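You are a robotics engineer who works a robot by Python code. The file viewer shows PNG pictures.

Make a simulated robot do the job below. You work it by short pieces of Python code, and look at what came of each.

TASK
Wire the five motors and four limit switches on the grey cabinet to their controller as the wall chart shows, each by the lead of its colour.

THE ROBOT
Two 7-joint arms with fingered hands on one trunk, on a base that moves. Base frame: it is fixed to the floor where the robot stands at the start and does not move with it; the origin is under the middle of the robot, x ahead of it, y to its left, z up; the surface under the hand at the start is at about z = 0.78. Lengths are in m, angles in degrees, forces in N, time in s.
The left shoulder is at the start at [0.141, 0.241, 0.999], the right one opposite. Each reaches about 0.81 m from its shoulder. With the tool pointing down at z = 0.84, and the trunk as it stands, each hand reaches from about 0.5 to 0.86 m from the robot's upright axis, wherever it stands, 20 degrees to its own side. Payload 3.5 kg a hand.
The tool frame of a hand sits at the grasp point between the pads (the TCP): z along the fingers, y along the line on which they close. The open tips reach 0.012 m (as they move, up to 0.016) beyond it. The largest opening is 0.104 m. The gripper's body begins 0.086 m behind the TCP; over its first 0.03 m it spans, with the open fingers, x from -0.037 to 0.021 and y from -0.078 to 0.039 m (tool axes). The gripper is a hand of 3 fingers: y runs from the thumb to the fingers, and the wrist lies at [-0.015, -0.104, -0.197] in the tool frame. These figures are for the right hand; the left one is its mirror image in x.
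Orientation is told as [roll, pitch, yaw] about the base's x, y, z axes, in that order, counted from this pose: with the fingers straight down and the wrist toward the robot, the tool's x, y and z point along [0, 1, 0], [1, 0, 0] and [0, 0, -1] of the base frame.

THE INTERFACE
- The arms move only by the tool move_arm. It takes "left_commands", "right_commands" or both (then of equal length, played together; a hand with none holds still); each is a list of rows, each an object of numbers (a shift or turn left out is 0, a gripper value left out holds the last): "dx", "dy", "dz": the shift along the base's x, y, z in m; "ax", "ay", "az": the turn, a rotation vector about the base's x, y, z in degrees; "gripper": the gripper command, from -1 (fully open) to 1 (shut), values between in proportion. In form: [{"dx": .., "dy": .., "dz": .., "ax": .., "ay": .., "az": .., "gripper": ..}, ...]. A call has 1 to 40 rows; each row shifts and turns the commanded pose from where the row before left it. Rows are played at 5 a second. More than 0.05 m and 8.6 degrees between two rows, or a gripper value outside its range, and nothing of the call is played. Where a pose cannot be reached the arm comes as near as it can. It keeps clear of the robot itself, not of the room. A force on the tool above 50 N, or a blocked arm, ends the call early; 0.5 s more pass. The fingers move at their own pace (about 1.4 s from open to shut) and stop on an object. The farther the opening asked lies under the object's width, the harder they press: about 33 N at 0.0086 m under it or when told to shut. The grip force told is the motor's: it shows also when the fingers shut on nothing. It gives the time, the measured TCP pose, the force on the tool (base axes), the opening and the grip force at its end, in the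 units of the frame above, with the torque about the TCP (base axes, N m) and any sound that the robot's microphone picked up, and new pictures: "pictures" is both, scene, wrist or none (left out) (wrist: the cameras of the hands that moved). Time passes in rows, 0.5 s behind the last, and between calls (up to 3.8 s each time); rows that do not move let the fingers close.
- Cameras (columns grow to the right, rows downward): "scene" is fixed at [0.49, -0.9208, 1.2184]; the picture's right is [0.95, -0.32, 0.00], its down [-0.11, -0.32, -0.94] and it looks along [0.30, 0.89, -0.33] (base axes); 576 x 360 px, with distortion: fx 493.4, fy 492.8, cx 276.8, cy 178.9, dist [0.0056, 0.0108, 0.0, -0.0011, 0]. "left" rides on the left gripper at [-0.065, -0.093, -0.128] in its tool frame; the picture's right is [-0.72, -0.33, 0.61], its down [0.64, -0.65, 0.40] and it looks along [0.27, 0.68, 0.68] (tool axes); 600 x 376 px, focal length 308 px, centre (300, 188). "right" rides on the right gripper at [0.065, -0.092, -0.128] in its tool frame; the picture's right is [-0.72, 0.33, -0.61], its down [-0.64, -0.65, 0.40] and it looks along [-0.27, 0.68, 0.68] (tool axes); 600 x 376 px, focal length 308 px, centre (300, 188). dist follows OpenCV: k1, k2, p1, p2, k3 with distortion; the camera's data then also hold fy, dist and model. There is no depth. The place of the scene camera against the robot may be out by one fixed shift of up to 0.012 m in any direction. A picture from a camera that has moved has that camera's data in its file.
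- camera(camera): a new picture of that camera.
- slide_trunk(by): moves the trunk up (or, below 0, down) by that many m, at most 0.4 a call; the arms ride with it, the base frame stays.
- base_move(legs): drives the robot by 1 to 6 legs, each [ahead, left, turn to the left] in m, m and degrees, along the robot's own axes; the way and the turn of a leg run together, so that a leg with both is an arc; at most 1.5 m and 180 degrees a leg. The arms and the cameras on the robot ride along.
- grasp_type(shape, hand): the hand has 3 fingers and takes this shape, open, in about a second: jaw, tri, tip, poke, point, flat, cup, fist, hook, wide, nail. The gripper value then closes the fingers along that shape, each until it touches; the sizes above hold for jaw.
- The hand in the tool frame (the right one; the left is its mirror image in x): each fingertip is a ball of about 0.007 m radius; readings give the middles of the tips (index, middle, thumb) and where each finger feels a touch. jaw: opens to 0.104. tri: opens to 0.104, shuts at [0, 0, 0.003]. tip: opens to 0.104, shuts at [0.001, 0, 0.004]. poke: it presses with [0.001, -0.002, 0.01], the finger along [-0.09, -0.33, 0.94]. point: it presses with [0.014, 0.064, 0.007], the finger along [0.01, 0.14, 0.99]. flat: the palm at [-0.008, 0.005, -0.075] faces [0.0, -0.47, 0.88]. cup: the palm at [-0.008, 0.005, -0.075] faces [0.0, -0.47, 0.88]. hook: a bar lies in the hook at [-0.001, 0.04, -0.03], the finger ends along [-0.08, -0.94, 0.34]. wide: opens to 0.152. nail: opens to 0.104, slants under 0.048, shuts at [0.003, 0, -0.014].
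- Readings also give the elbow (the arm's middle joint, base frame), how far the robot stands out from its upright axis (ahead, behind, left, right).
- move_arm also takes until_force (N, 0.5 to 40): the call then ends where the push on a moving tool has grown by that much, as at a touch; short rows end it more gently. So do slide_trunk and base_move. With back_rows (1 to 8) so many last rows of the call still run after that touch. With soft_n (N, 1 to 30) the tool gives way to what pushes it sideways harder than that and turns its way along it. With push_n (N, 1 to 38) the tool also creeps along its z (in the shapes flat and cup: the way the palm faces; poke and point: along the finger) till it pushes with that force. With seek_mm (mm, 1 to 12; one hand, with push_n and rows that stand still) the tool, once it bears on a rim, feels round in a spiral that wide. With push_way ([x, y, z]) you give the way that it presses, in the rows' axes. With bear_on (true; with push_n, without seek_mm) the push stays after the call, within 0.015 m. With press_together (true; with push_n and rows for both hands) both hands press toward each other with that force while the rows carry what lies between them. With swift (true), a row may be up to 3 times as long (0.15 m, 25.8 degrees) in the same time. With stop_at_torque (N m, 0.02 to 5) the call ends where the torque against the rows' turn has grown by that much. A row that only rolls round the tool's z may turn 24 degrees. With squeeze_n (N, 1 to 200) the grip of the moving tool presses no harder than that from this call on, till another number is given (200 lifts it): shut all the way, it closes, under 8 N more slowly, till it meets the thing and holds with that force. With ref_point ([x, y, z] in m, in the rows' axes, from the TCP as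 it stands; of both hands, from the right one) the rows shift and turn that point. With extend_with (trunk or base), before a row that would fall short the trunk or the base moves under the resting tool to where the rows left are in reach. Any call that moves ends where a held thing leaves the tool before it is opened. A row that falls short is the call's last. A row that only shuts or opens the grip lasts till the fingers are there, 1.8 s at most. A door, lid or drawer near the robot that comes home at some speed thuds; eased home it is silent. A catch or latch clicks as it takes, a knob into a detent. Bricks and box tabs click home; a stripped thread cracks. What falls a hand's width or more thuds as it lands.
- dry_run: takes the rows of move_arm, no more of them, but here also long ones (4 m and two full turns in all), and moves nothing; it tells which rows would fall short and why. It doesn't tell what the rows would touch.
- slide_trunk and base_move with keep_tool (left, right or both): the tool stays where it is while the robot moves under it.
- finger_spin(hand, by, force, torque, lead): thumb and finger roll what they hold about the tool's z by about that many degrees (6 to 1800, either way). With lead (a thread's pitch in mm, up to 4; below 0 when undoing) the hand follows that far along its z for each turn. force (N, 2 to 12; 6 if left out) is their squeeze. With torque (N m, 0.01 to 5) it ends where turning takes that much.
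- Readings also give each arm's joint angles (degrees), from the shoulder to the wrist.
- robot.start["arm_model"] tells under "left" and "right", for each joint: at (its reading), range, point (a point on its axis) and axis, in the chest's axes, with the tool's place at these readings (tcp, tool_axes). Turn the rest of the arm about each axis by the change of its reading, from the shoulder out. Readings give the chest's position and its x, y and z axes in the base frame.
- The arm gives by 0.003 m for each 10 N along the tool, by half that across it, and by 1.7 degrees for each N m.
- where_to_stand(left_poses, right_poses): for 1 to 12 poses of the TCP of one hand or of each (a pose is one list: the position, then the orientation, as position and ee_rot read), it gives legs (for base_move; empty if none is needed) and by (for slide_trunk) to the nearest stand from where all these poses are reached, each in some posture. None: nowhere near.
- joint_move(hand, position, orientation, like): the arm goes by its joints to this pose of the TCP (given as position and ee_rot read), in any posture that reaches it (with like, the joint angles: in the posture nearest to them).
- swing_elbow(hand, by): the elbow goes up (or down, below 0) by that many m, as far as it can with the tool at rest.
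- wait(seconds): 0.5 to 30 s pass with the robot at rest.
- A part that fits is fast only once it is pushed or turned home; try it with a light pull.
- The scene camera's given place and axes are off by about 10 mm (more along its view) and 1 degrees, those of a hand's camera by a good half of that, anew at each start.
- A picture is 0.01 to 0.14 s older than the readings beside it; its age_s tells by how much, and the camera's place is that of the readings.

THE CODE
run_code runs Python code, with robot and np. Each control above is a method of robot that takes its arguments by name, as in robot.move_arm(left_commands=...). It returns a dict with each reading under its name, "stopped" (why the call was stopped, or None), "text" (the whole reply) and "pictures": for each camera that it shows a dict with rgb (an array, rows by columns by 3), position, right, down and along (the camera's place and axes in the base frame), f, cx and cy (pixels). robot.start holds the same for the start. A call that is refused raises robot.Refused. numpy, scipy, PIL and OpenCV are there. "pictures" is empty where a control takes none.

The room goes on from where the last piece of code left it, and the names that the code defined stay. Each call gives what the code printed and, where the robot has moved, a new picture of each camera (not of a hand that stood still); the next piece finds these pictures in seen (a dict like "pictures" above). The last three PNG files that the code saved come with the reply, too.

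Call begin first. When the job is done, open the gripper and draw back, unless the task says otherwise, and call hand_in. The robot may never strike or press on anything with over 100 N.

Request:
begin()

```text
The code runs in /workdir/runs/start0.
time_s: 0.0
left_position: [0.4183, 0.2397, 1.0772]
left_ee_rot: [0.0, 0.0, -0.1]
left_contact_force: [1.0, 0.1, -0.7]
left_torque: [-0.03, -0.03, 0.01]
left_finger_gap: 0.1038
left_grasp_force: 0.1
left_shape: jaw
left_fingertips: [[-0.0058, 0.0578, 0.0029], [0.0114, 0.058, 0.0039], [-0.0001, -0.059, 0.0018]]
left_joint angles: [139.2, 56.2, -56.1, 123.7, 102.4, -115.2, 69.0]
left_elbow: [0.2977, 0.4785, 1.1052]
right_position: [0.4602, -0.1092, 1.0818]
right_ee_rot: [0.0, 0.0, -0.1]
right_contact_force: [-0.1, -0.3, 0.4]
right_torque: [-0.02, -0.01, -0.01]
right_finger_gap: 0.1034
right_grasp_force: 0.1
right_shape: jaw
right_fingertips: [[0.0062, 0.0582, 0.0024], [-0.0113, 0.0594, 0.0043], [-0.0001, -0.0592, 0.0026]]
right_joint angles: [138.8, 29.8, -61.6, 112.3, 92.8, -115.2, 81.3]
right_elbow: [0.3738, -0.3665, 1.1429]
trunk travel left (down, up): [-0.1, 0.654]
robot x, y, heading: [-0.0023, 0.003, -0.3]
stands out: [0.536, 0.24, 0.55, 0.438]
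chest position: [0.1229, -0.0001, 1.0066]
chest axes: [[0.9405, 0.0, -0.3397], [0.0, 1.0, 0.0], [0.3397, 0.0, 0.9405]]
at 0 s; pictures: scene, right, left
```

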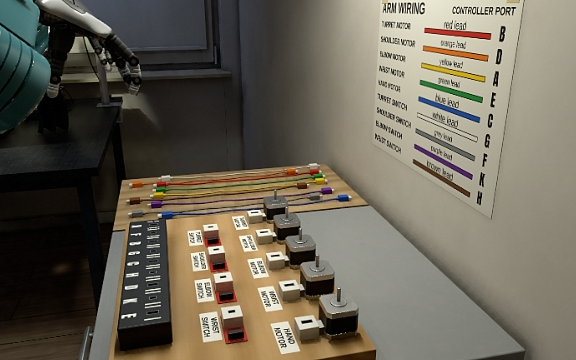

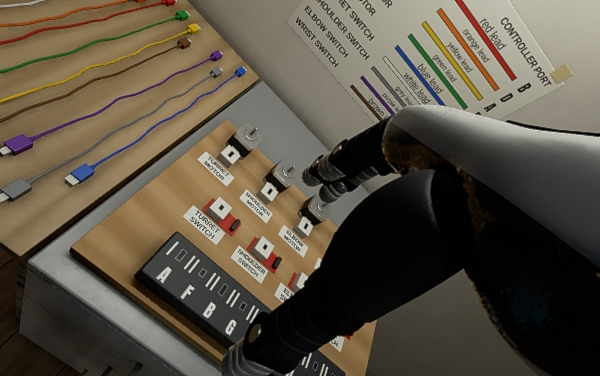

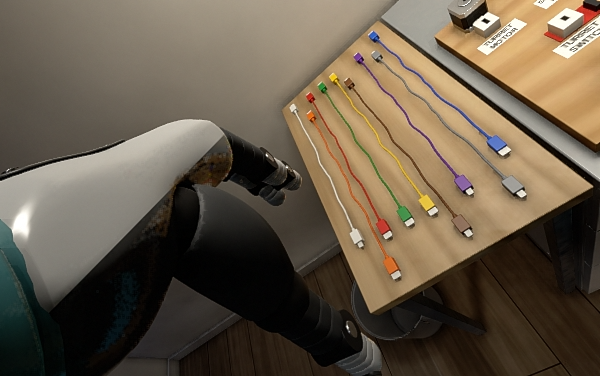

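```python
from PIL import Image
import cv2, json
st=robot.start
for k,v in st.items():
    if k not in('pictures','text'): print(k,v)
for c,p in st['pictures'].items():
    print(c,{k:v for k,v in p.items() if k!='rgb'},p['rgb'].shape)
def save(p,name,box=None,s=3):
    im=Image.fromarray(p['rgb'] if isinstance(p,dict) else p)
    if box: im=im.crop(box)
    im=im.resize((int(im.width*s),int(im.height*s)),Image.LANCZOS); im.save(name)
save(st['pictures']['scene'],'s.png',s=3)
save(st['pictures']['right'],'r.png',s=3)
save(st['pictures']['left'],'l.png',s=3)
```

```text
stopped None
time_s 0.0
left_position [0.4183, 0.2397, 1.0772]
left_ee_rot [0.0, 0.0, -0.1]
left_contact_force [1.0, 0.1, -0.7]
left_torque [-0.03, -0.03, 0.01]
left_finger_gap 0.1038
left_grasp_force 0.1
left_shape jaw
left_fingertips [[-0.0058, 0.0578, 0.0029], [0.0114, 0.058, 0.0039], [-0.0001, -0.059, 0.0018]]
left_joint angles [139.2, 56.2, -56.1, 123.7, 102.4, -115.2, 69.0]
left_elbow [0.2977, 0.4785, 1.1052]
right_position [0.4602, -0.1092, 1.0818]
right_ee_rot [0.0, 0.0, -0.1]
right_contact_force [-0.1, -0.3, 0.4]
right_torque [-0.02, -0.01, -0.01]
right_finger_gap 0.1034
right_grasp_force 0.1
right_shape jaw
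right_fingertips [[0.0062, 0.0582, 0.0024], [-0.0113, 0.0594, 0.0043], [-0.0001, -0.0592, 0.0026]]
right_joint angles [138.8, 29.8, -61.6, 112.3, 92.8, -115.2, 81.3]
right_elbow [0.3738, -0.3665, 1.1429]
trunk travel left (down, up) [-0.1, 0.654]
robot x, y, heading [-0.0023, 0.003, -0.3]
stands out [0.536, 0.24, 0.55, 0.438]
chest position [0.1229, -0.0001, 1.0066]
chest axes [[0.9405, 0.0, -0.3397], [0.0, 1.0, 0.0], [0.3397, 0.0, 0.9405]]
arm_model {'left': {'at': [139.22, 56.17, -56.06, 123.69, 102.41, -115.17, 69.02], 'range': [[-66.0, 170.0], [-23.0, 147.0], [-147.0, 147.0], [2.0, 144.0], [-164.0, 164.0], [-115.0, 115.0], [-172.0, 172.0]], 'point': [[0.02, 0.1735, 0.0], [0.02, 0.2405, 0.0], [0.0529, 0.3157, 0.0381], [0.1305, 0.4778, 0.1526], [0.1237, 0.415, 0.2217], [0.0898, 0.255, 0.3171], [0.1358, 0.255, 0.287]], 'axis': [[0.0, -1.0, 0.0], [-0.7572, 0.0, 0.6532], [-0.3637, -0.8307, -0.4216], [0.9311, -0.3109, -0.1907], [0.179, 0.8451, -0.5038], [-0.5104, -0.358, -0.7819], [-0.8374, 0.0, 0.5466]], 'slides': [False, False, False, False, False, False, False], 'tcp': [0.255, 0.2399, 0.167], 'tool_axes': [[0.0, 1.0, 0.0], [0.9405, 0.0, 0.3398], [0.3398, 0.0, -0.9405]]}, 'right': {'at': [138.85, 29.78, -61.61, 112.27, 92.78, -115.16, 81.33], 'range': [[-66.0, 170.0], [-23.0, 147.0], [-147.0, 147.0], [2.0, 144.0], [-164.0, 164.0], [-115.0, 115.0], [-172.0, 172.0]], 'point': [[0.02, -0.1735, 0.0], [0.02, -0.2405, 0.0], [0.0717, -0.2855, 0.0591], [0.1902, -0.3684, 0.2155], [0.1796, -0.2935, 0.2708], [0.1262, -0.1242, 0.3364], [0.1723, -0.1241, 0.3063]], 'axis': [[0.0, -1.0, 0.0], [0.753, 0.0, -0.6581], [0.5712, -0.4966, 0.6535], [-0.8178, -0.4128, 0.4011], [-0.2817, 0.8948, 0.3464], [0.5409, -0.1501, 0.8276], [0.8371, 0.0001, -0.5471]], 'slides': [False, False, False, False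, False, False, False], 'tcp': [0.2914, -0.109, 0.1862], 'tool_axes': [[-0.0004, 1.0, -0.0004], [0.9407, 0.0005, 0.3393], [0.3393, -0.0002, -0.9407]]}}
scene {'position': array([ 0.49  , -0.9208,  1.2184]), 'right': array([ 0.9485, -0.3168,  0.    ]), 'down': array([-0.1058, -0.3169, -0.9425]), 'along': array([ 0.2986,  0.894 , -0.3341]), 'f': 493.4, 'cx': 276.8, 'cy': 178.9, 'fy': 492.8, 'dist': array([ 0.0056,  0.0108,  0.    , -0.0011,  0.    ]), 'model': 'radial', 'age_s': 0.099} (360, 576, 3)
right {'position': array([ 0.3677, -0.0454,  1.2105]), 'right': array([ 0.3271, -0.7178,  0.6147]), 'down': array([-0.6518, -0.6423, -0.4033]), 'along': array([ 0.6842, -0.2687, -0.678 ]), 'f': 308.5, 'cx': 300.0, 'cy': 188.0, 'age_s': 0.02} (376, 600, 3)
left {'position': array([0.3261, 0.1746, 1.2052]), 'right': array([-0.3253, -0.7195, -0.6136]), 'down': array([-0.6534,  0.6401, -0.4042]), 'along': array([ 0.6835,  0.2695, -0.6783]), 'f': 308.5, 'cx': 300.0, 'cy': 188.0, 'age_s': 0.017} (376, 600, 3)
at 0 s; pictures: s.png, r.png, l.png
```

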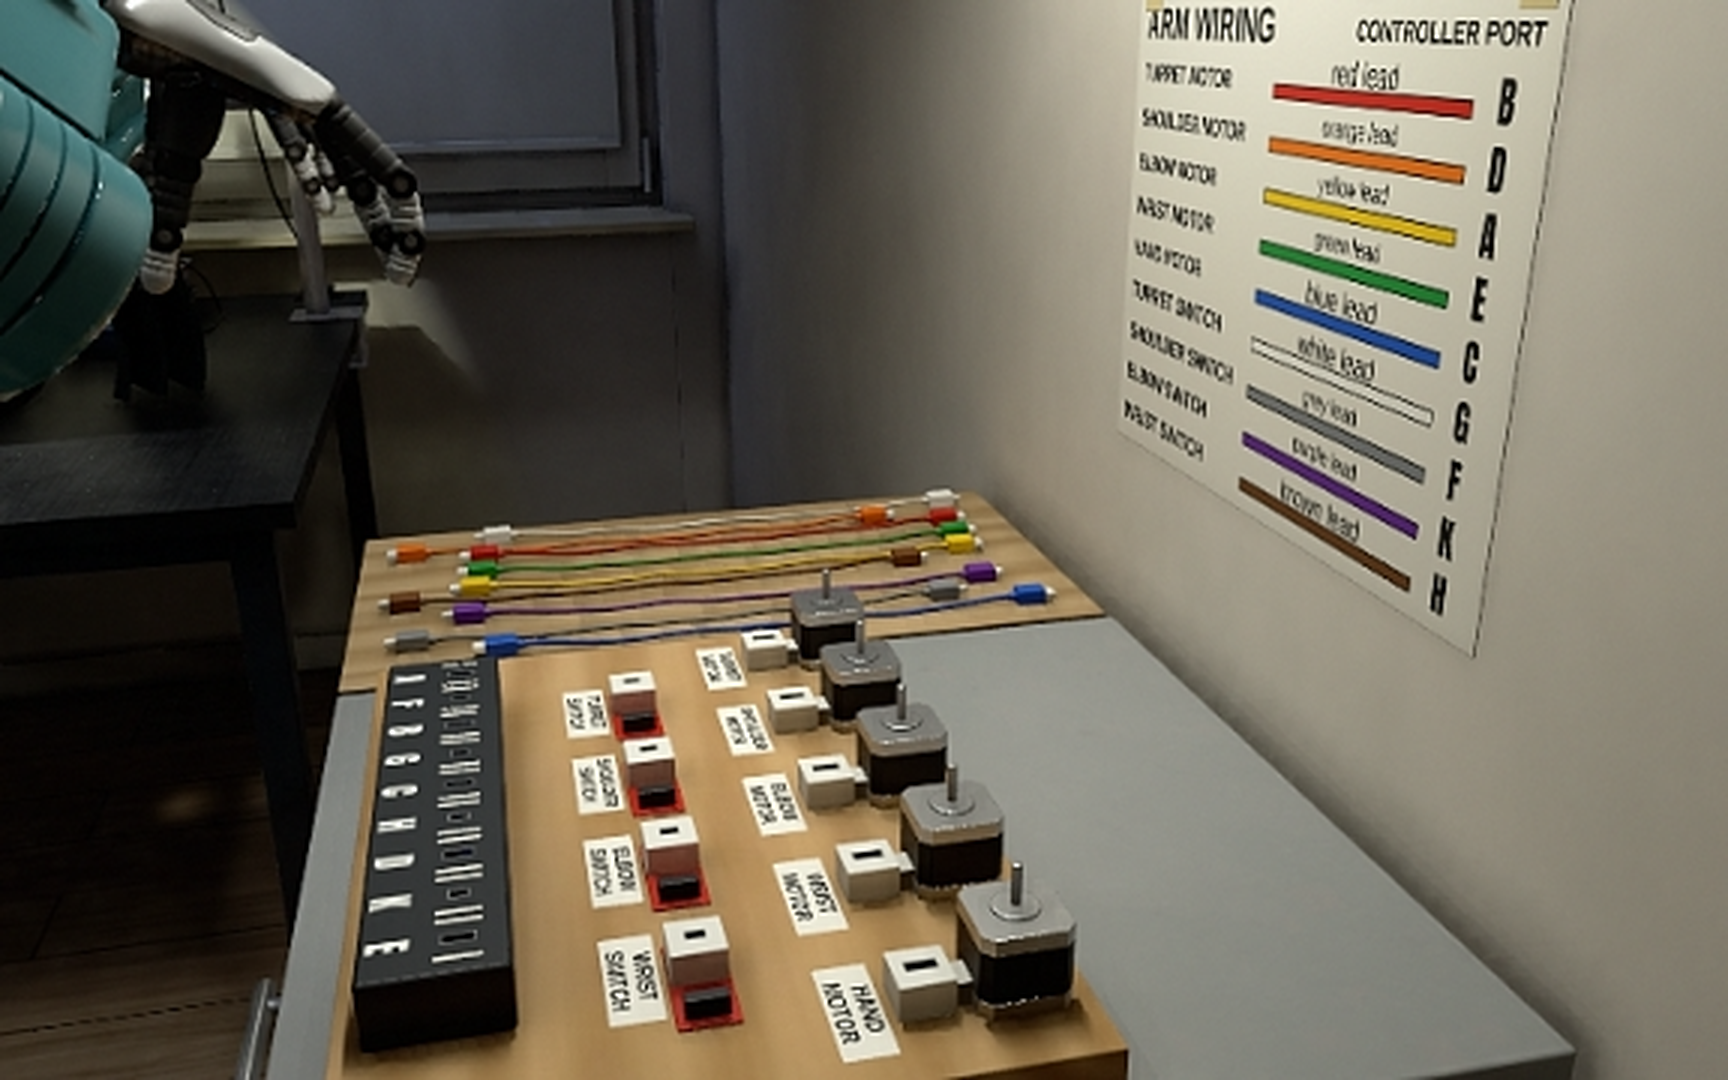

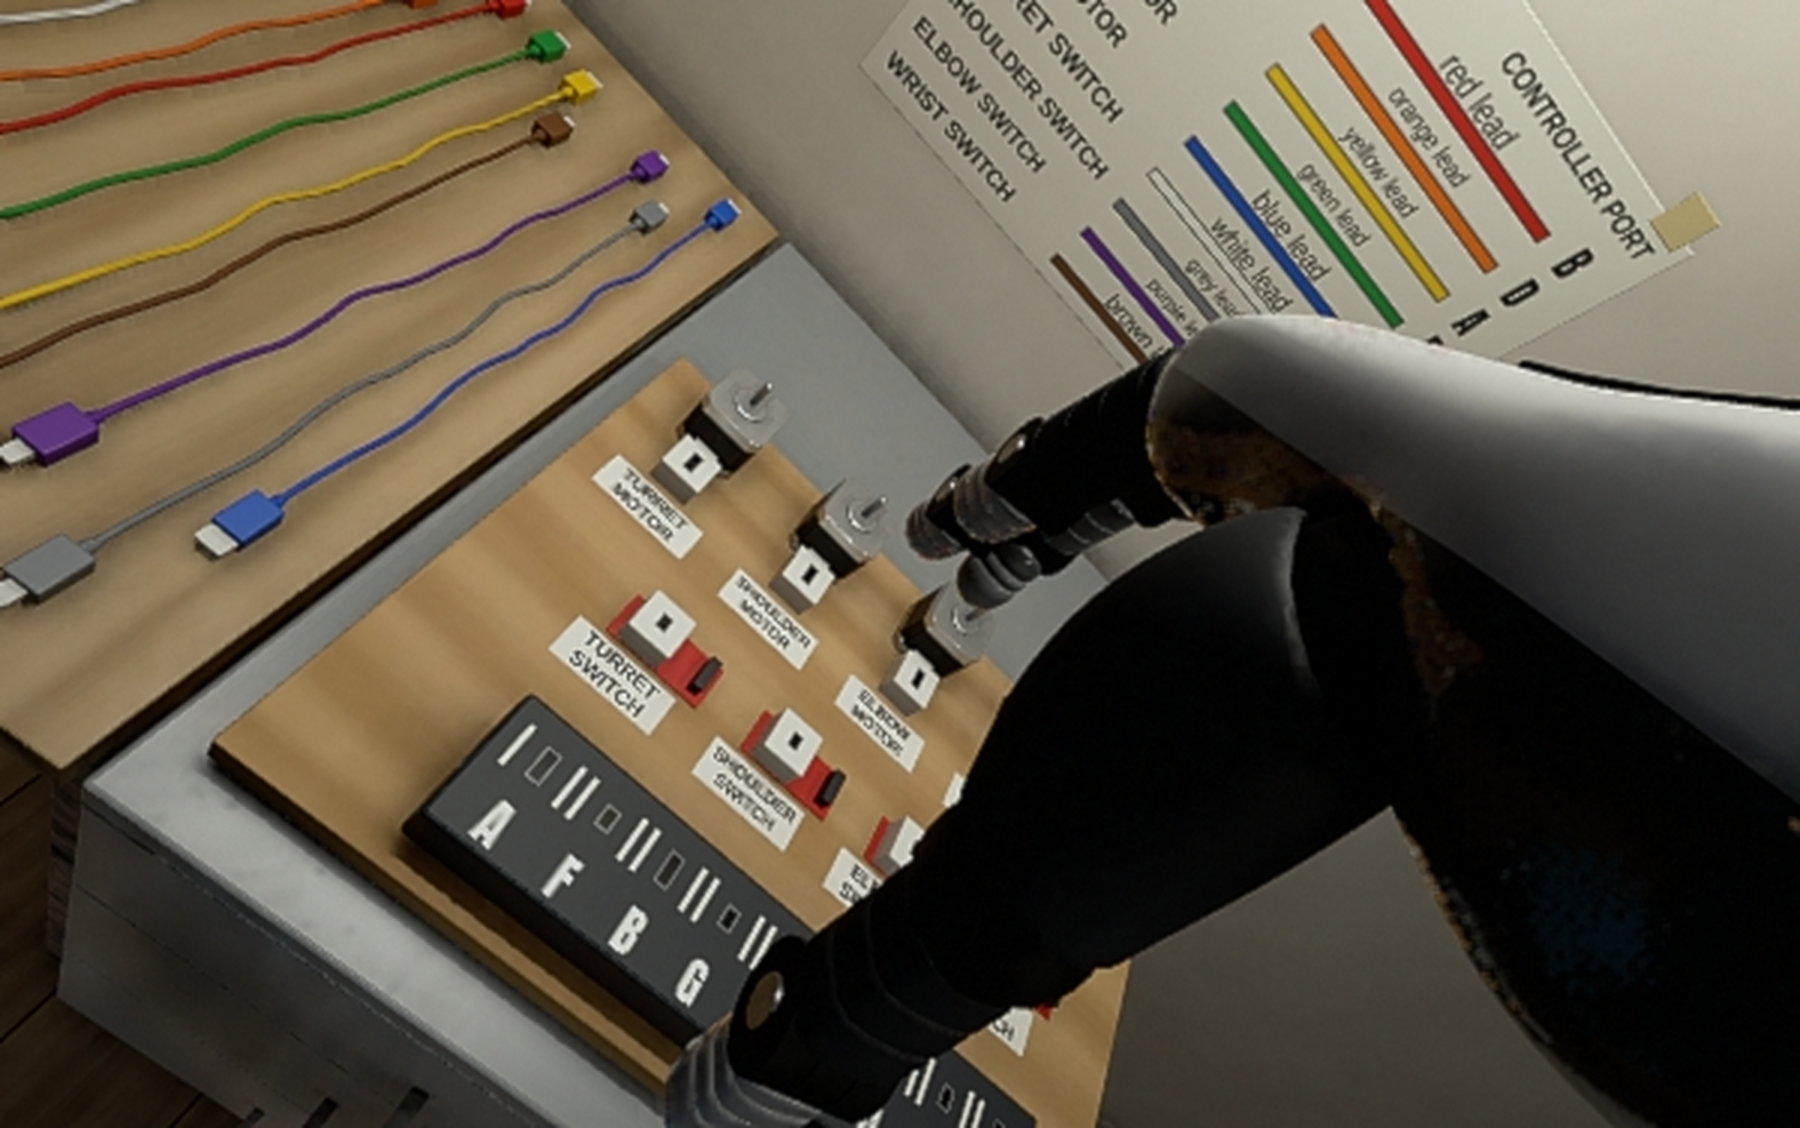

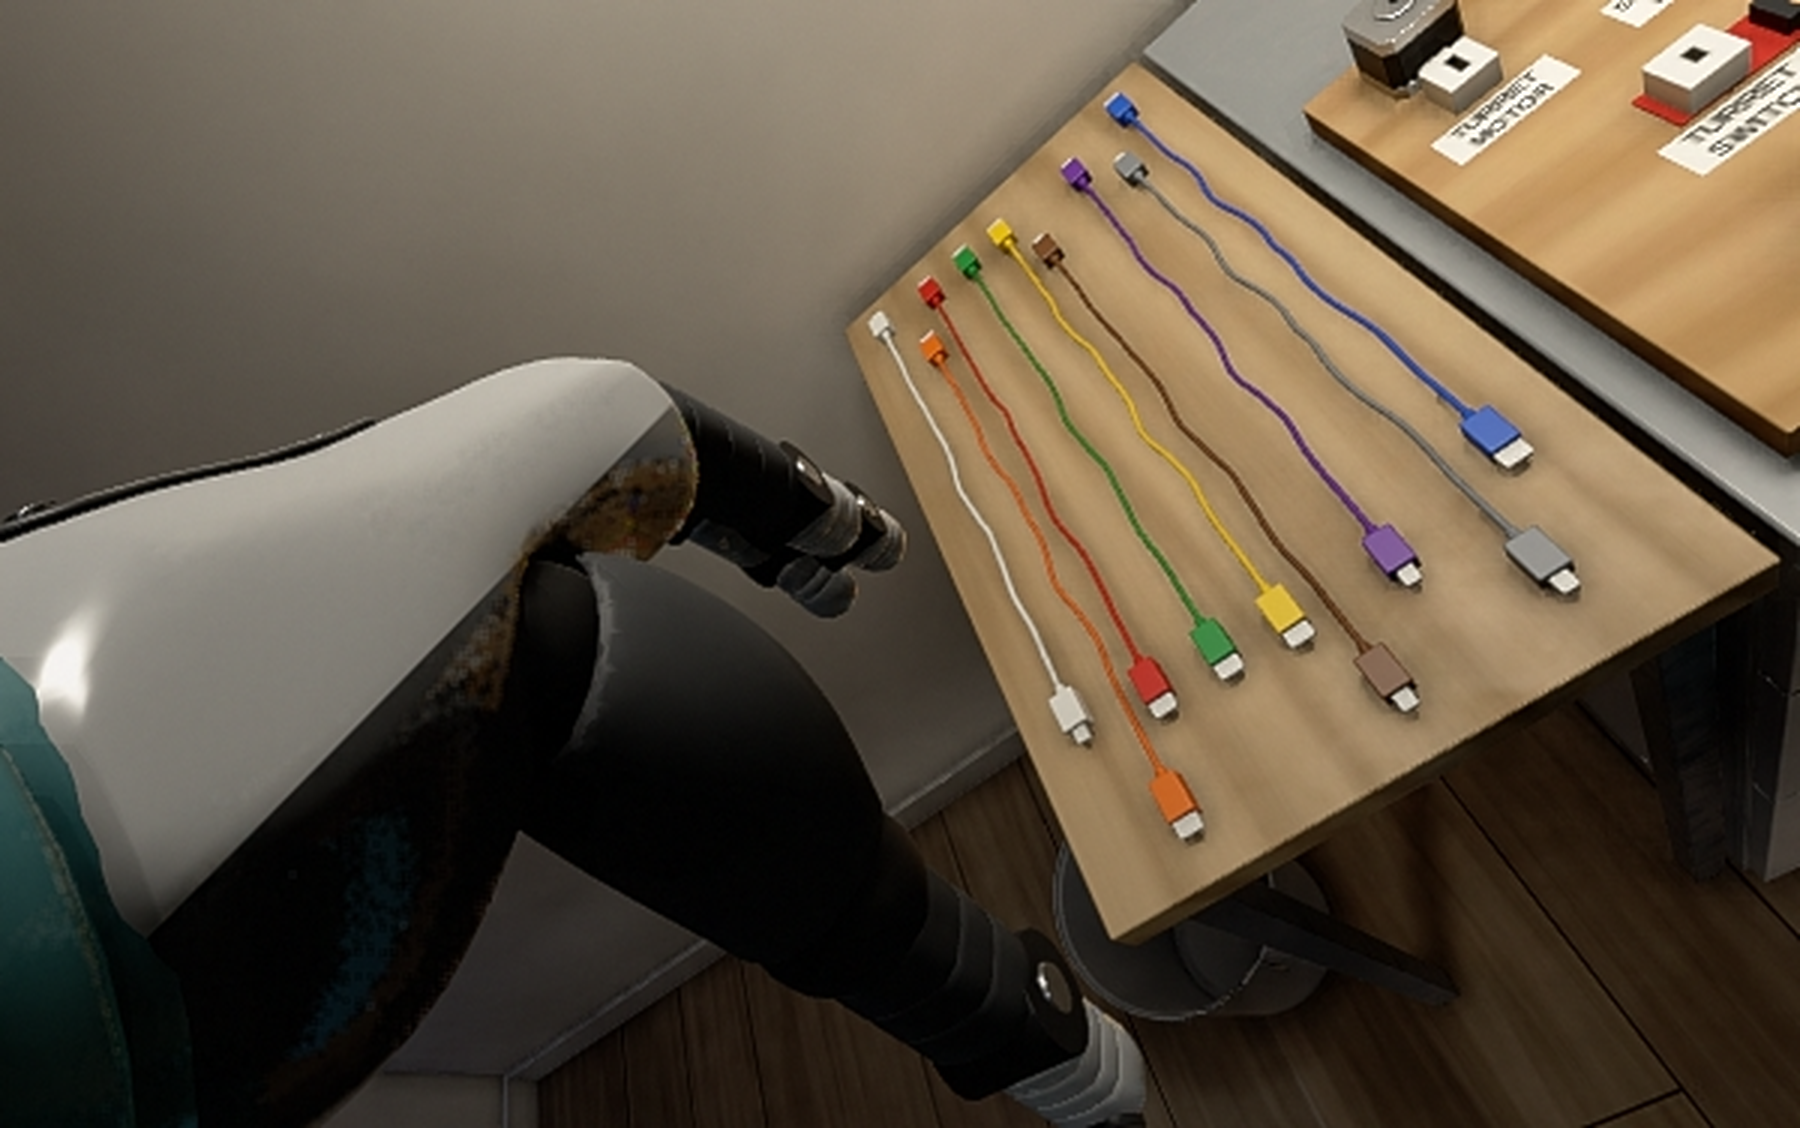

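```python
import time
from scipy.spatial.transform import Rotation as Rot
np.set_printoptions(precision=4,suppress=True,linewidth=160)
R0=np.array([[0,1,0],[1,0,0],[0,0,-1.]]).T
def rpy2R(rpy): return Rot.from_euler('xyz',rpy,degrees=True).as_matrix()@R0
def R2rpy(R): return Rot.from_matrix(R@R0.T).as_euler('xyz',degrees=True)
def ray(p,u,v):
    if 'dist' in p:
        K=np.array([[p['f'],0,p['cx']],[0,p['fy'],p['cy']],[0,0,1]])
        x,y=cv2.undistortPoints(np.array([[[u,v]]],float),K,np.array(p['dist']))[0,0]
    else: x,y=(u-p['cx'])/p['f'],(v-p['cy'])/p['f']
    d=p['along']+x*p['right']+y*p['down']
    return np.array(p['position']),d/np.linalg.norm(d)
def onz(p,u,v,z):
    o,d=ray(p,u,v); return o+d*(z-o[2])/d[2]
def tri(obs):
    A=np.zeros((3,3));b=np.zeros(3);L=[]
    for p,u,v in obs:
        o,d=ray(p,u,v);M=np.eye(3)-np.outer(d,d);A+=M;b+=M@o;L.append((o,M))
    X=np.linalg.solve(A,b)
    return X,[round(float(np.linalg.norm(M@(X-o))),4) for o,M in L]
S0,Rr0,L0=st['pictures']['scene'],st['pictures']['right'],st['pictures']['left']
def t3(*a): return tri([(p,u/3,v/3) for p,u,v in a])
print('turret motor sock',t3((S0,763,637),(Rr0,692,462),(L0,1457,63)))
print('turret sw sock',t3((S0,631,681),(Rr0,665,622),(L0,1695,54)))
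print('blue near',t3((S0,501,642),(Rr0,248,515),(L0,1490,428)))
print('blue far',t3((S0,1029,592),(Rr0,722,212),(L0,1120,106)))
print('grey near',t3((S0,412,638),(Rr0,50,563),(L0,1538,552)))
print('white near',t3((S0,497,532),(L0,1068,706)))
print('orange near',t3((S0,412,552),(L0,1173,795)))
print('white far',t3((S0,939,495),(L0,880,322)))
print('A',t3((S0,460,672),(Rr0,543,766)))
print('elbow m',t3((S0,826,768),(Rr0,918,680)))
print('table corner',t3((Rr0,778,238),(L0,1135,62)), t3((Rr0,58,770),(L0,1778,562)))
print('board corner',t3((Rr0,688,357),(L0,1305,108)), t3((Rr0,212,742),(L0,1788,432)))
for n,(u,v) in dict(hand=(922,965),wristsw=(694,934),E=(459,941)).items(): print(n,onz(S0,u/3,v/3,0.815))
```

```text
turret motor sock (array([ 0.7208, -0.0626,  0.8236]), [0.0134, 0.0083, 0.0051])
turret sw sock (array([ 0.627 , -0.1   ,  0.8251]), [0.011, 0.0073, 0.0044])
blue near (array([0.5629, 0.0596, 0.795 ]), [0.0121, 0.0082, 0.0039])
blue far (array([0.9579, 0.0293, 0.7874]), [0.0161, 0.0109, 0.0058])
grey near (array([0.5042, 0.087 , 0.7962]), [0.0114, 0.008, 0.0033])
white near (array([0.5889, 0.2908, 0.7973]), [0.0101, 0.0101])
orange near (array([0.5174, 0.2691, 0.7964]), [0.0098, 0.0098])
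white far (array([0.9837, 0.2644, 0.7932]), [0.0126, 0.0126])
A (array([ 0.5277, -0.0928,  0.8463]), [0.0085, 0.0085])
elbow m (array([ 0.707 , -0.2425,  0.8257]), [0.0094, 0.0094])
table corner (array([ 0.9906, -0.0076,  0.7733]), [0.0035, 0.0035]) (array([0.4497, 0.0339, 0.7793]), [0.0036, 0.0036])
board corner (array([ 0.7982, -0.0229,  0.7957]), [0.0004, 0.0004]) (array([0.4777, 0.0032, 0.8012]), [0.0034, 0.0034])
hand [ 0.7071 -0.4007  0.815 ]
wristsw [ 0.6157 -0.3451  0.815 ]
E [ 0.512 -0.316  0.815]
at 0 s; pictures: none, as the robot has not moved
```

```python
lib='''
import numpy as np, cv2, pickle
from PIL import Image, ImageDraw
from scipy.spatial.transform import Rotation as Rot
from scipy.optimize import least_squares
S={}
def upd(r):
    for k,v in r.items():
        if k not in ('pictures','text'): S[k]=v
    S['text']=r.get('text')
    return r
def pose(h): return np.array(S[h+'_position'],float), rpy2R(S[h+'_ee_rot'])
def rv(v): return Rot.from_rotvec(np.array(v,float),degrees=True).as_matrix()
def Rx(a): return rv([a,0,0])
def Ry(a): return rv([0,a,0])
def Rz(a): return rv([0,0,a])
def mkrows(p0,Ra,p1,Rb,step=0.03,astep=7,n=None,grip=None):
    d=np.array(p1,float)-p0; w=Rot.from_matrix(Rb@Ra.T).as_rotvec(degrees=True)
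    if n is None: n=max(1,int(np.ceil(np.linalg.norm(d)/step)),int(np.ceil(np.linalg.norm(w)/astep)))
    row=dict(dx=d[0]/n,dy=d[1]/n,dz=d[2]/n,ax=w[0]/n,ay=w[1]/n,az=w[2]/n)
    row={k:float(v) for k,v in row.items()}
    if grip is not None: row['gripper']=float(grip)
    return [dict(row) for _ in range(n)]
def show(h):
    print(h,'p',S[h+'_position'],'rpy',S[h+'_ee_rot'],'F',S[h+'_contact_force'],'T',S[h+'_torque'],'gap',S[h+'_finger_gap'],'gf',S[h+'_grasp_force'],'q',S[h+'_joint angles'],'stop',S.get('stopped'))
def mv(h,rows,**kw):
    return upd(robot.move_arm(**{h+'_commands':rows},**kw))
def goto(h,p=None,R=None,step=0.03,astep=7,grip=None,quiet=False,**kw):
    p0,Ra=pose(h)
    if p is None:p=p0
    if R is None:R=Ra
    rows=mkrows(p0,Ra,p,R,step,astep,grip=grip)
    for i in range(0,len(rows),40):
        r=mv(h,rows[i:i+40],**kw)
        if r['stopped']: print('STOP',r['stopped']);break
    p1,R1=pose(h)
    e=np.linalg.norm(p1-p);ea=np.degrees(Rot.from_matrix(R1@R.T).magnitude())
    if (e>0.003 or ea>1.5) and not quiet: print('  off target',h,round(e,4),round(ea,1))
    return r
def dry(h,wps):
    p0,Ra=pose(h);rows=[]
    for p,R in wps:
        rows+=mkrows(p0,Ra,p,R,n=1);p0,Ra=np.array(p,float),R
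    r=robot.dry_run(**{h+'_commands':rows});return r['text']
# arm model
AM=robot.start['arm_model']
def chest(): return np.array(S['chest position']),np.array(S['chest axes']).T
def fk(h,q,ch=None,links=False):
    m=AM[h];R=np.eye(3);t=np.zeros(3);pts=[];axs=[]
    for i in range(7):
        a=np.array(m['axis'][i]);a=a/np.linalg.norm(a);c=np.array(m['point'][i])
        pts.append(R@c+t);axs.append(R@a)
        Ri=rv(a*(q[i]-m['at'][i]));t=R@(c-Ri@c)+t;R=R@Ri
    cp,cR=ch if ch is not None else chest()
    p=cR@(R@np.array(m['tcp'])+t)+cp;Rt=cR@R@np.array(m['tool_axes']).T
    if links: return p,Rt,np.array(pts)@cR.T+cp,np.array(axs)@cR.T
    return p,Rt
def ik(h,p,R,q0,ch=None,margin=3,iters=80):
    rg=np.array(AM[h]['range']);lo=rg[:,0]+margin;hi=rg[:,1]-margin
    q=np.clip(np.array(q0,float),lo,hi)
    for it in range(iters):
        pp,RR,pts,axs=fk(h,q,ch,True)
        e=np.r_[p-pp,0.2*Rot.from_matrix(R@RR.T).as_rotvec()]
        if np.linalg.norm(e)<2e-4: break
        J=np.r_[np.cross(axs,pp-pts).T,0.2*axs.T]
        free=np.ones(7,bool)
        for _ in range(3):
            Jf=J*free
            dq=Jf.T@np.linalg.solve(Jf@Jf.T+1e-4*np.eye(6),e)
            bad=((q<=lo+1e-6)&(dq<0))|((q>=hi-1e-6)&(dq>0))
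            if not bad.any():break
            free&=~bad
        dq=np.degrees(dq);m=np.abs(dq).max()
        if m>20:dq*=20/m
        q=np.clip(q+dq,lo,hi)
    return q,np.linalg.norm(e)
def iks(h,p,R,ch=None,n=12,seed=0):
    rng=np.random.default_rng(seed);rg=np.array(AM[h]['range']);out=[]
    for k in range(n):
        q0=S[h+'_joint angles'] if k==0 else rg[:,0]+(rg[:,1]-rg[:,0])*rng.uniform(.15,.85,7)
        q,e=ik(h,np.array(p,float),R,q0,ch)
        if e<1e-3: out.append(q)
    return out
'''
open('lib1.py','w').write(lib);exec(lib)
upd(robot.start)
for h in('left','right'):
    p,R=fk(h,S[h+'_joint angles']);print(p,R2rpy(R),pose(h)[0])
print(robot.start['text'])
```

```text
[0.4195 0.2401 1.0767] [0.0473 0.047  0.0383] [0.4183 0.2397 1.0772]
[ 0.4601 -0.1094  1.0824] [-0.0669  0.082   0.0439] [ 0.4602 -0.1092  1.0818]
time_s: 0.0
left_position: [0.4183, 0.2397, 1.0772]
left_ee_rot: [0.0, 0.0, -0.1]
left_contact_force: [1.0, 0.1, -0.7]
left_torque: [-0.03, -0.03, 0.01]
left_finger_gap: 0.1038
left_grasp_force: 0.1
left_shape: jaw
left_fingertips: [[-0.0058, 0.0578, 0.0029], [0.0114, 0.058, 0.0039], [-0.0001, -0.059, 0.0018]]
left_joint angles: [139.2, 56.2, -56.1, 123.7, 102.4, -115.2, 69.0]
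left_elbow: [0.2977, 0.4785, 1.1052]
right_position: [0.4602, -0.1092, 1.0818]
right_ee_rot: [0.0, 0.0, -0.1]
right_contact_force: [-0.1, -0.3, 0.4]
right_torque: [-0.02, -0.01, -0.01]
right_finger_gap: 0.1034
right_grasp_force: 0.1
right_shape: jaw
right_fingertips: [[0.0062, 0.0582, 0.0024], [-0.0113, 0.0594, 0.0043], [-0.0001, -0.0592, 0.0026]]
right_joint angles: [138.8, 29.8, -61.6, 112.3, 92.8, -115.2, 81.3]
right_elbow: [0.3738, -0.3665, 1.1429]
trunk travel left (down, up): [-0.1, 0.654]
robot x, y, heading: [-0.0023, 0.003, -0.3]
stands out: [0.536, 0.24, 0.55, 0.438]
chest position: [0.1229, -0.0001, 1.0066]
chest axes: [[0.9405, 0.0, -0.3397], [0.0, 1.0, 0.0], [0.3397, 0.0, 0.9405]]
at 0 s; pictures: none, as the robot has not moved
```

```python
DB={}
def snap(cam,tag=None):
    r=upd(robot.camera(camera=cam));p=dict(r['pictures'][cam])
    for h in('left','right'):
        p[h+'_pose']=pose(h);p[h+'_tips']=np.array(S[h+'_fingertips']);p[h+'_q']=list(S[h+'_joint angles'])
    p['cam']=cam
    if tag: DB[tag]=p
    return p
print(dry('right',[([0.56,-0.16,0.95],rpy2R([0,0,0]))]))
print(dry('left',[([0.55,0.20,0.93],rpy2R([0,0,0]))]))
goto('right',[0.56,-0.16,0.95],rpy2R([0,0,0]));show('right')
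goto('left',[0.55,0.20,0.93],rpy2R([0,0,0]));show('left')
save(snap('right','r1'),'r.png',s=2.5);save(snap('left','l1'),'l.png',s=2.5);save(snap('scene','s1'),'s.png',s=2.5)
print(S['text'])
```

```text
every row is in reach
right fingertips at the last pose, as now bent (base frame): [[0.617, -0.154, 0.947], [0.618, -0.171, 0.946], [0.5, -0.16, 0.948]]
every row is in reach
left fingertips at the last pose, as now bent (base frame): [[0.609, 0.194, 0.926], [0.61, 0.211, 0.925], [0.492, 0.2, 0.927]]
right p [0.5592, -0.1597, 0.9507] rpy [0.0, 0.1, 0.0] F [0.2, -0.4, 0.0] T [-0.01, -0.02, 0.04] gap 0.1034 gf 0.1 q [129.6, 44.3, -82.3, 116.6, 76.9, -91.4, 71.2] stop None
left p [0.5511, 0.1993, 0.9297] rpy [0.0, 0.1, -0.1] F [0.4, 0.0, -0.7] T [0.0, 0.01, 0.0] gap 0.1038 gf 0.1 q [123.6, 52.3, -79.1, 121.6, 74.1, -90.8, 67.8] stop None
taken
at 4 s; pictures: scene, right, left, r.png, l.png, s.png
```

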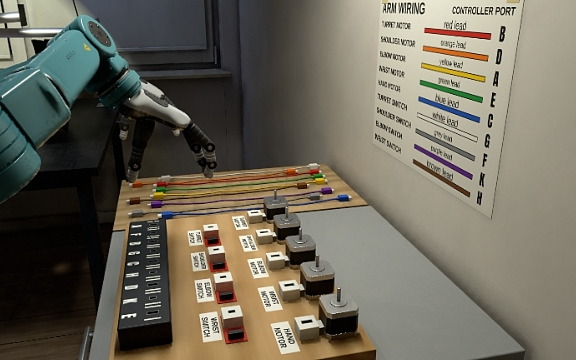

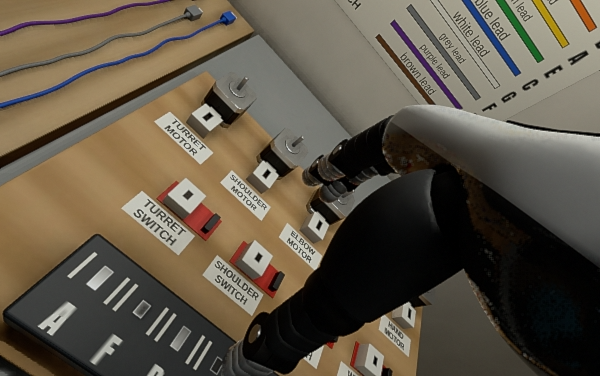

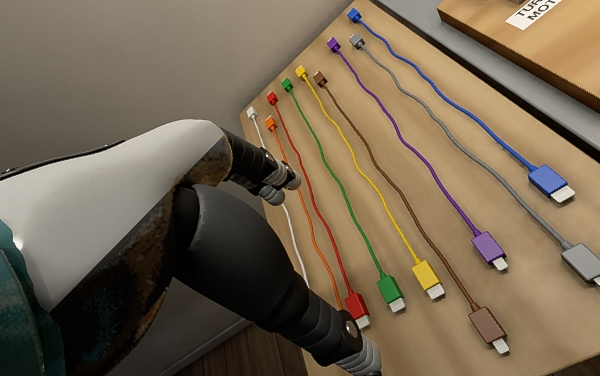

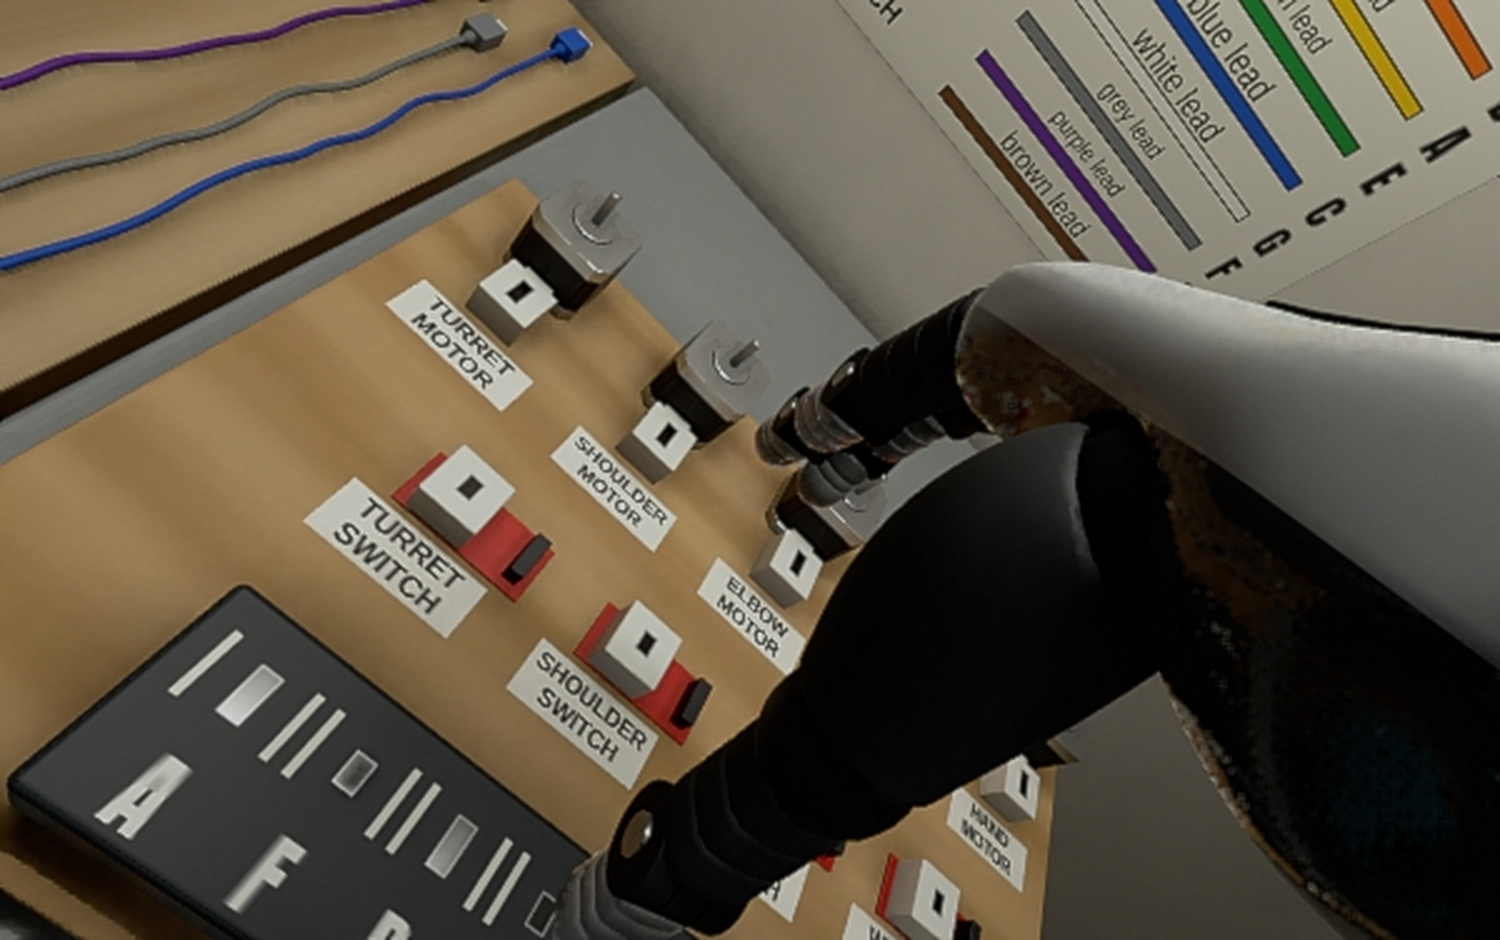

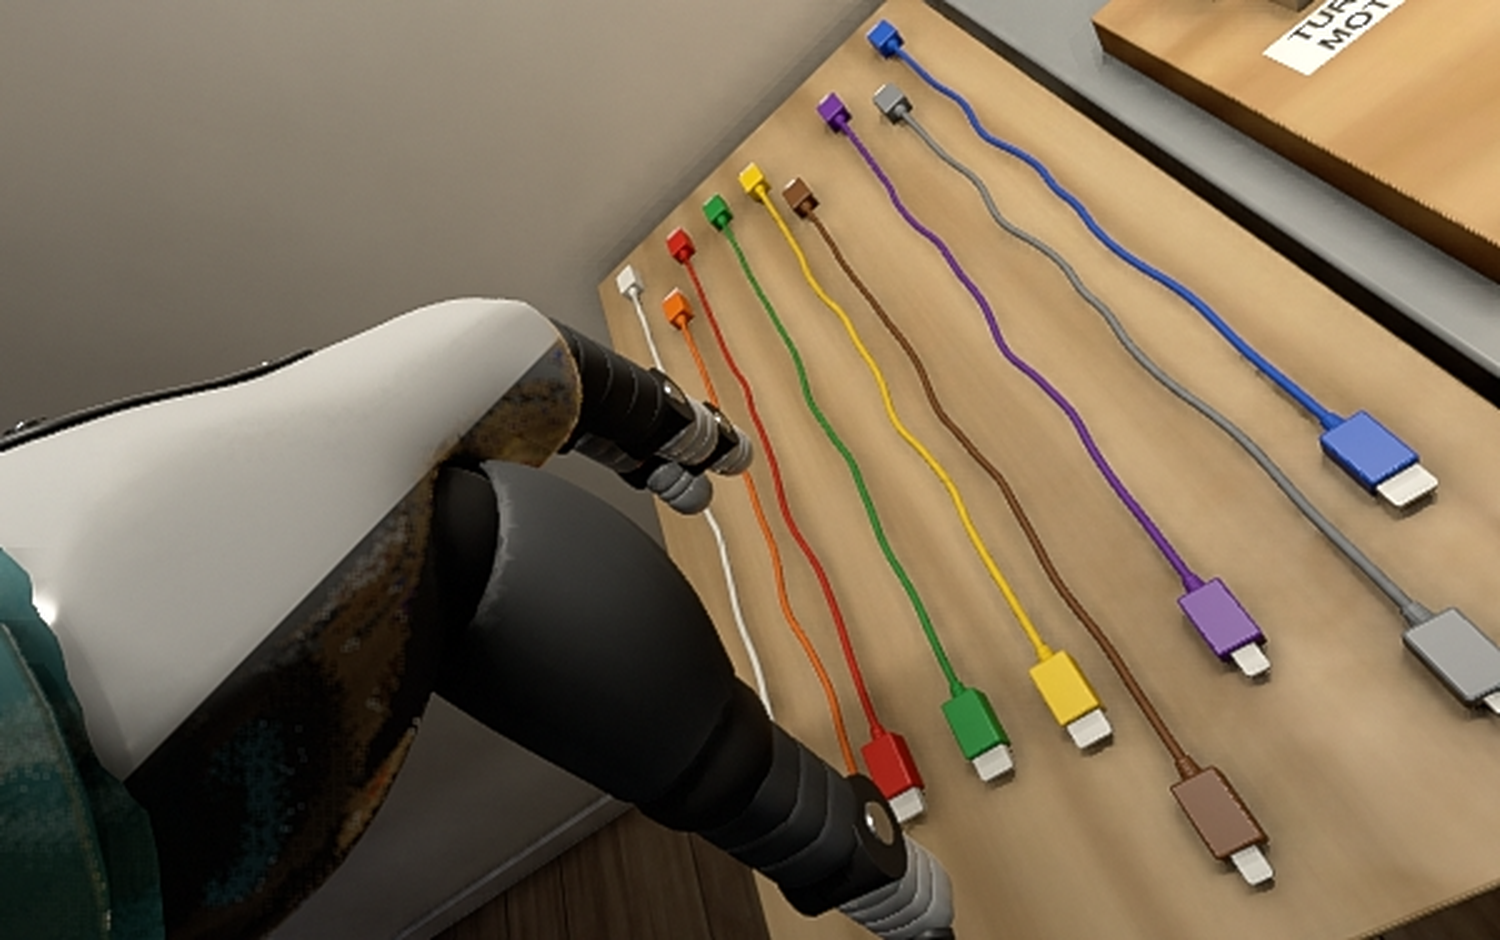

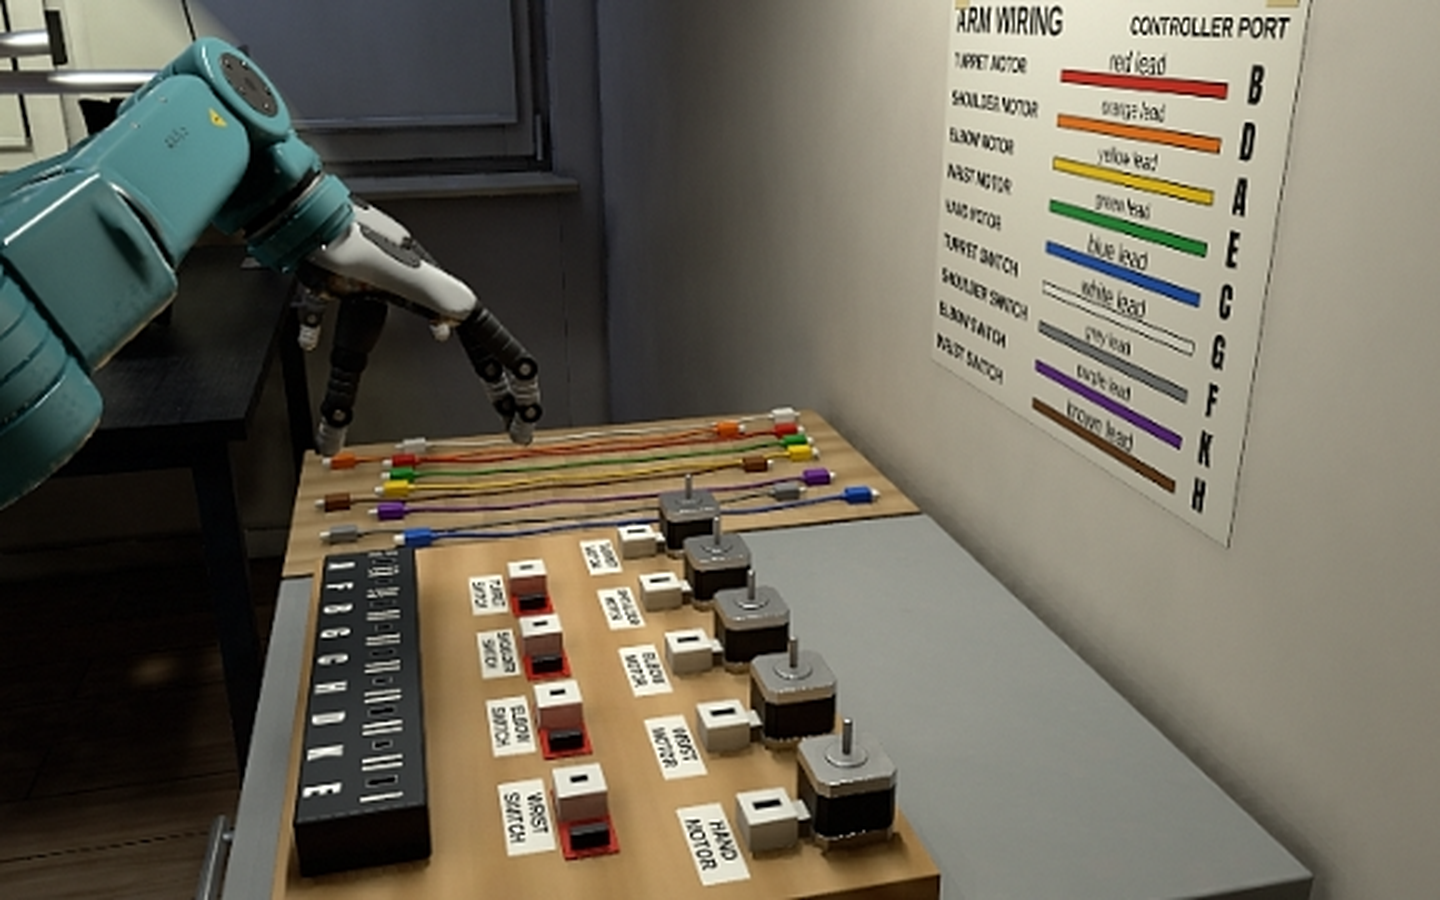

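```python
views=[([0.52,-0.24,0.95],[0,0,0]),([0.50,-0.33,0.95],[0,0,0]),([0.50,-0.42,0.95],[0,0,0]),([0.62,-0.44,0.94],[0,15,0]),([0.62,-0.33,0.94],[0,15,0]),([0.62,-0.22,0.94],[0,15,0]),
([0.66,-0.18,0.94],[0,0,45]),([0.60,-0.26,0.94],[-25,0,70]),([0.56,-0.32,0.94],[-20,0,70]),([0.60,-0.35,0.95],[20,0,30]),([0.54,-0.36,0.95],[0,0,-30]),([0.56,-0.27,0.95],[25,0,-20])]
print(dry('right',[(p,rpy2R(r)) for p,r in views[:6]]))
print(dry('right',[(p,rpy2R(r)) for p,r in views[6:]]))
```

```text
every row is in reach
right fingertips at the last pose, as now bent (base frame): [[0.675, -0.213, 0.922], [0.676, -0.23, 0.921], [0.562, -0.22, 0.954]]
every row is in reach
right fingertips at the last pose, as now bent (base frame): [[0.617, -0.283, 0.95], [0.612, -0.297, 0.942], [0.505, -0.249, 0.948]]
at 4 s; pictures: scene
```

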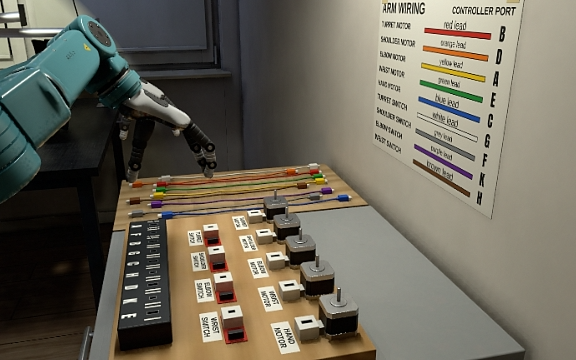

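```python
def sheet(ims,name,cols=3,s=1):
    ims=[i['rgb'] if isinstance(i,dict) else np.array(i) for i in ims]
    H=max(i.shape[0] for i in ims);W=max(i.shape[1] for i in ims);rows=(len(ims)+cols-1)//cols
    A=np.zeros((rows*H,cols*W,3),np.uint8)
    for k,i in enumerate(ims):A[k//cols*H:k//cols*H+i.shape[0],k%cols*W:k%cols*W+i.shape[1]]=i
    save(A,name,s=s)
for k,(p,r) in enumerate(views):
    goto('right',p,rpy2R(r));upd(robot.wait(seconds=0.5));snap('right',f'rv{k}');show('right')
    pp,RR=fk('right',S['right_joint angles']);print('   fk-meas',(pp-pose('right')[0])*1000,S['chest position'],S['robot x, y, heading'])
sheet([DB[f'rv{k}'] for k in range(12)],'a.png')
```

```text
right p [0.5213, -0.2415, 0.9508] rpy [0.0, 0.0, -0.1] F [-0.4, -0.3, -0.1] T [-0.01, -0.01, 0.01] gap 0.1034 gf 0.0 q [128.7, 61.8, -78.6, 126.6, 80.4, -91.3, 63.9] stop None
   fk-meas [-1.4956  0.6828 -0.8527] [0.1226, -0.0004, 1.0046] [-0.0023, 0.003, -0.3]
  off target right 0.0032 0.1
right p [0.4984, -0.3287, 0.9466] rpy [0.0, 0.1, 0.4] F [0.0, 0.3, -0.6] T [-0.03, -0.01, 0.0] gap 0.1034 gf 0.0 q [129.3, 79.1, -78.1, 127.2, 84.2, -87.5, 47.5] stop None
   fk-meas [ 0.6441  0.6744 -0.4108] [0.1235, 0.0006, 1.0036] [-0.0023, 0.003, -0.3]
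right p [0.5002, -0.423, 0.9499] rpy [-0.1, 0.0, 0.1] F [0.1, 0.1, 0.6] T [0.03, 0.0, -0.01] gap 0.1034 gf 0.1 q [126.7, 88.6, -75.7, 116.3, 86.9, -84.8, 27.6] stop None
   fk-meas [0.6947 1.0049 0.7322] [0.1234, 0.0005, 1.0036] [-0.0023, 0.003, -0.3]
  off target right 0.0035 0.4
right p [0.622, -0.4406, 0.9428] rpy [0.2, 15.0, -0.1] F [-0.6, -0.5, -0.3] T [-0.02, 0.03, -0.01] gap 0.1035 gf 0.1 q [122.7, 58.4, -79.1, 70.4, 84.7, -91.6, 11.7] stop None
   fk-meas [-1.0702  1.5311  1.5387] [0.1199, 0.0003, 1.0123] [-0.0023, 0.003, -0.3]
right p [0.6197, -0.3278, 0.9404] rpy [-0.1, 15.0, -0.1] F [0.0, -0.5, 0.5] T [0.03, 0.01, -0.04] gap 0.1035 gf 0.1 q [123.4, 52.7, -80.6, 84.7, 84.7, -92.4, 31.6] stop None
   fk-meas [-0.3876 -0.4109 -1.5269] [0.1218, -0.0007, 1.0076] [-0.0023, 0.003, -0.3]
  off target right 0.0044 0.2
right p [0.6181, -0.2189, 0.9429] rpy [-0.1, 15.0, -0.1] F [0.2, 0.1, -0.1] T [-0.04, -0.01, -0.01] gap 0.1035 gf 0.1 q [123.5, 40.8, -80.8, 88.3, 83.7, -93.8, 46.9] stop None
   fk-meas [-0.0926  0.6326 -1.5056] [0.1207, -0.0, 1.0092] [-0.0023, 0.003, -0.3]
  off target right 0.0031 0.1
right p [0.6598, -0.1797, 0.9366] rpy [0.0, 0.1, 44.9] F [0.1, 0.5, -0.5] T [-0.01, 0.01, -0.01] gap 0.1035 gf 0.0 q [115.1, 40.6, -72.8, 81.7, 93.1, -74.3, -2.8] stop None
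   fk-meas [1.172  0.4954 0.5149] [0.1221, 0.0005, 1.0088] [-0.0023, 0.003, -0.3]
right p [0.6, -0.2611, 0.9403] rpy [-25.0, 0.0, 70.2] F [-0.4, 0.6, 0.2] T [0.01, -0.01, -0.04] gap 0.1035 gf 0.1 q [110.1, 63.1, -66.5, 107.0, 94.5, -69.2, -33.4] stop None
   fk-meas [0.5615 1.4427 0.2614] [0.1221, 0.0005, 1.0088] [-0.0023, 0.003, -0.3]
right p [0.5608, -0.3176, 0.9388] rpy [-20.0, -0.1, 70.1] F [-0.5, -0.4, 1.2] T [-0.01, 0.01, 0.02] gap 0.1035 gf 0.1 q [107.7, 73.0, -64.1, 106.7, 104.4, -72.5, -41.4] stop None
   fk-meas [ 0.4916 -0.9943  0.5751] [0.1189, -0.0004, 1.0132] [-0.0023, 0.003, -0.3]
right p [0.5991, -0.3502, 0.952] rpy [19.9, 0.0, 30.0] F [-0.2, 0.0, -0.4] T [0.02, 0.02, 0.0] gap 0.1035 gf 0.0 q [111.8, 63.9, -65.4, 77.4, 111.0, -83.3, -6.2] stop None
   fk-meas [ 0.418  -0.5227 -0.0537] [0.1231, 0.0003, 1.0041] [-0.0023, 0.003, -0.3]
right p [0.5408, -0.3604, 0.9503] rpy [0.2, 0.0, -30.0] F [0.2, 0.2, 0.3] T [-0.01, -0.01, 0.0] gap 0.1035 gf 0.0 q [120.8, 68.9, -72.0, 118.8, 70.0, -104.0, 71.8] stop None
   fk-meas [-0.399  -0.0053 -0.8192] [0.122, -0.0002, 1.0055] [-0.0023, 0.003, -0.3]
right p [0.5586, -0.2721, 0.9493] rpy [24.8, 0.0, -19.8] F [0.0, 0.3, 0.5] T [0.01, -0.02, 0.01] gap 0.1035 gf 0.1 q [115.5, 72.9, -70.0, 123.9, 76.4, -77.6, 80.4] stop None
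   fk-meas [ 0.4442  0.6832 -0.6559] [0.122, -0.0002, 1.0053] [-0.0023, 0.003, -0.3]
at 27 s; pictures: scene, right, a.png
```

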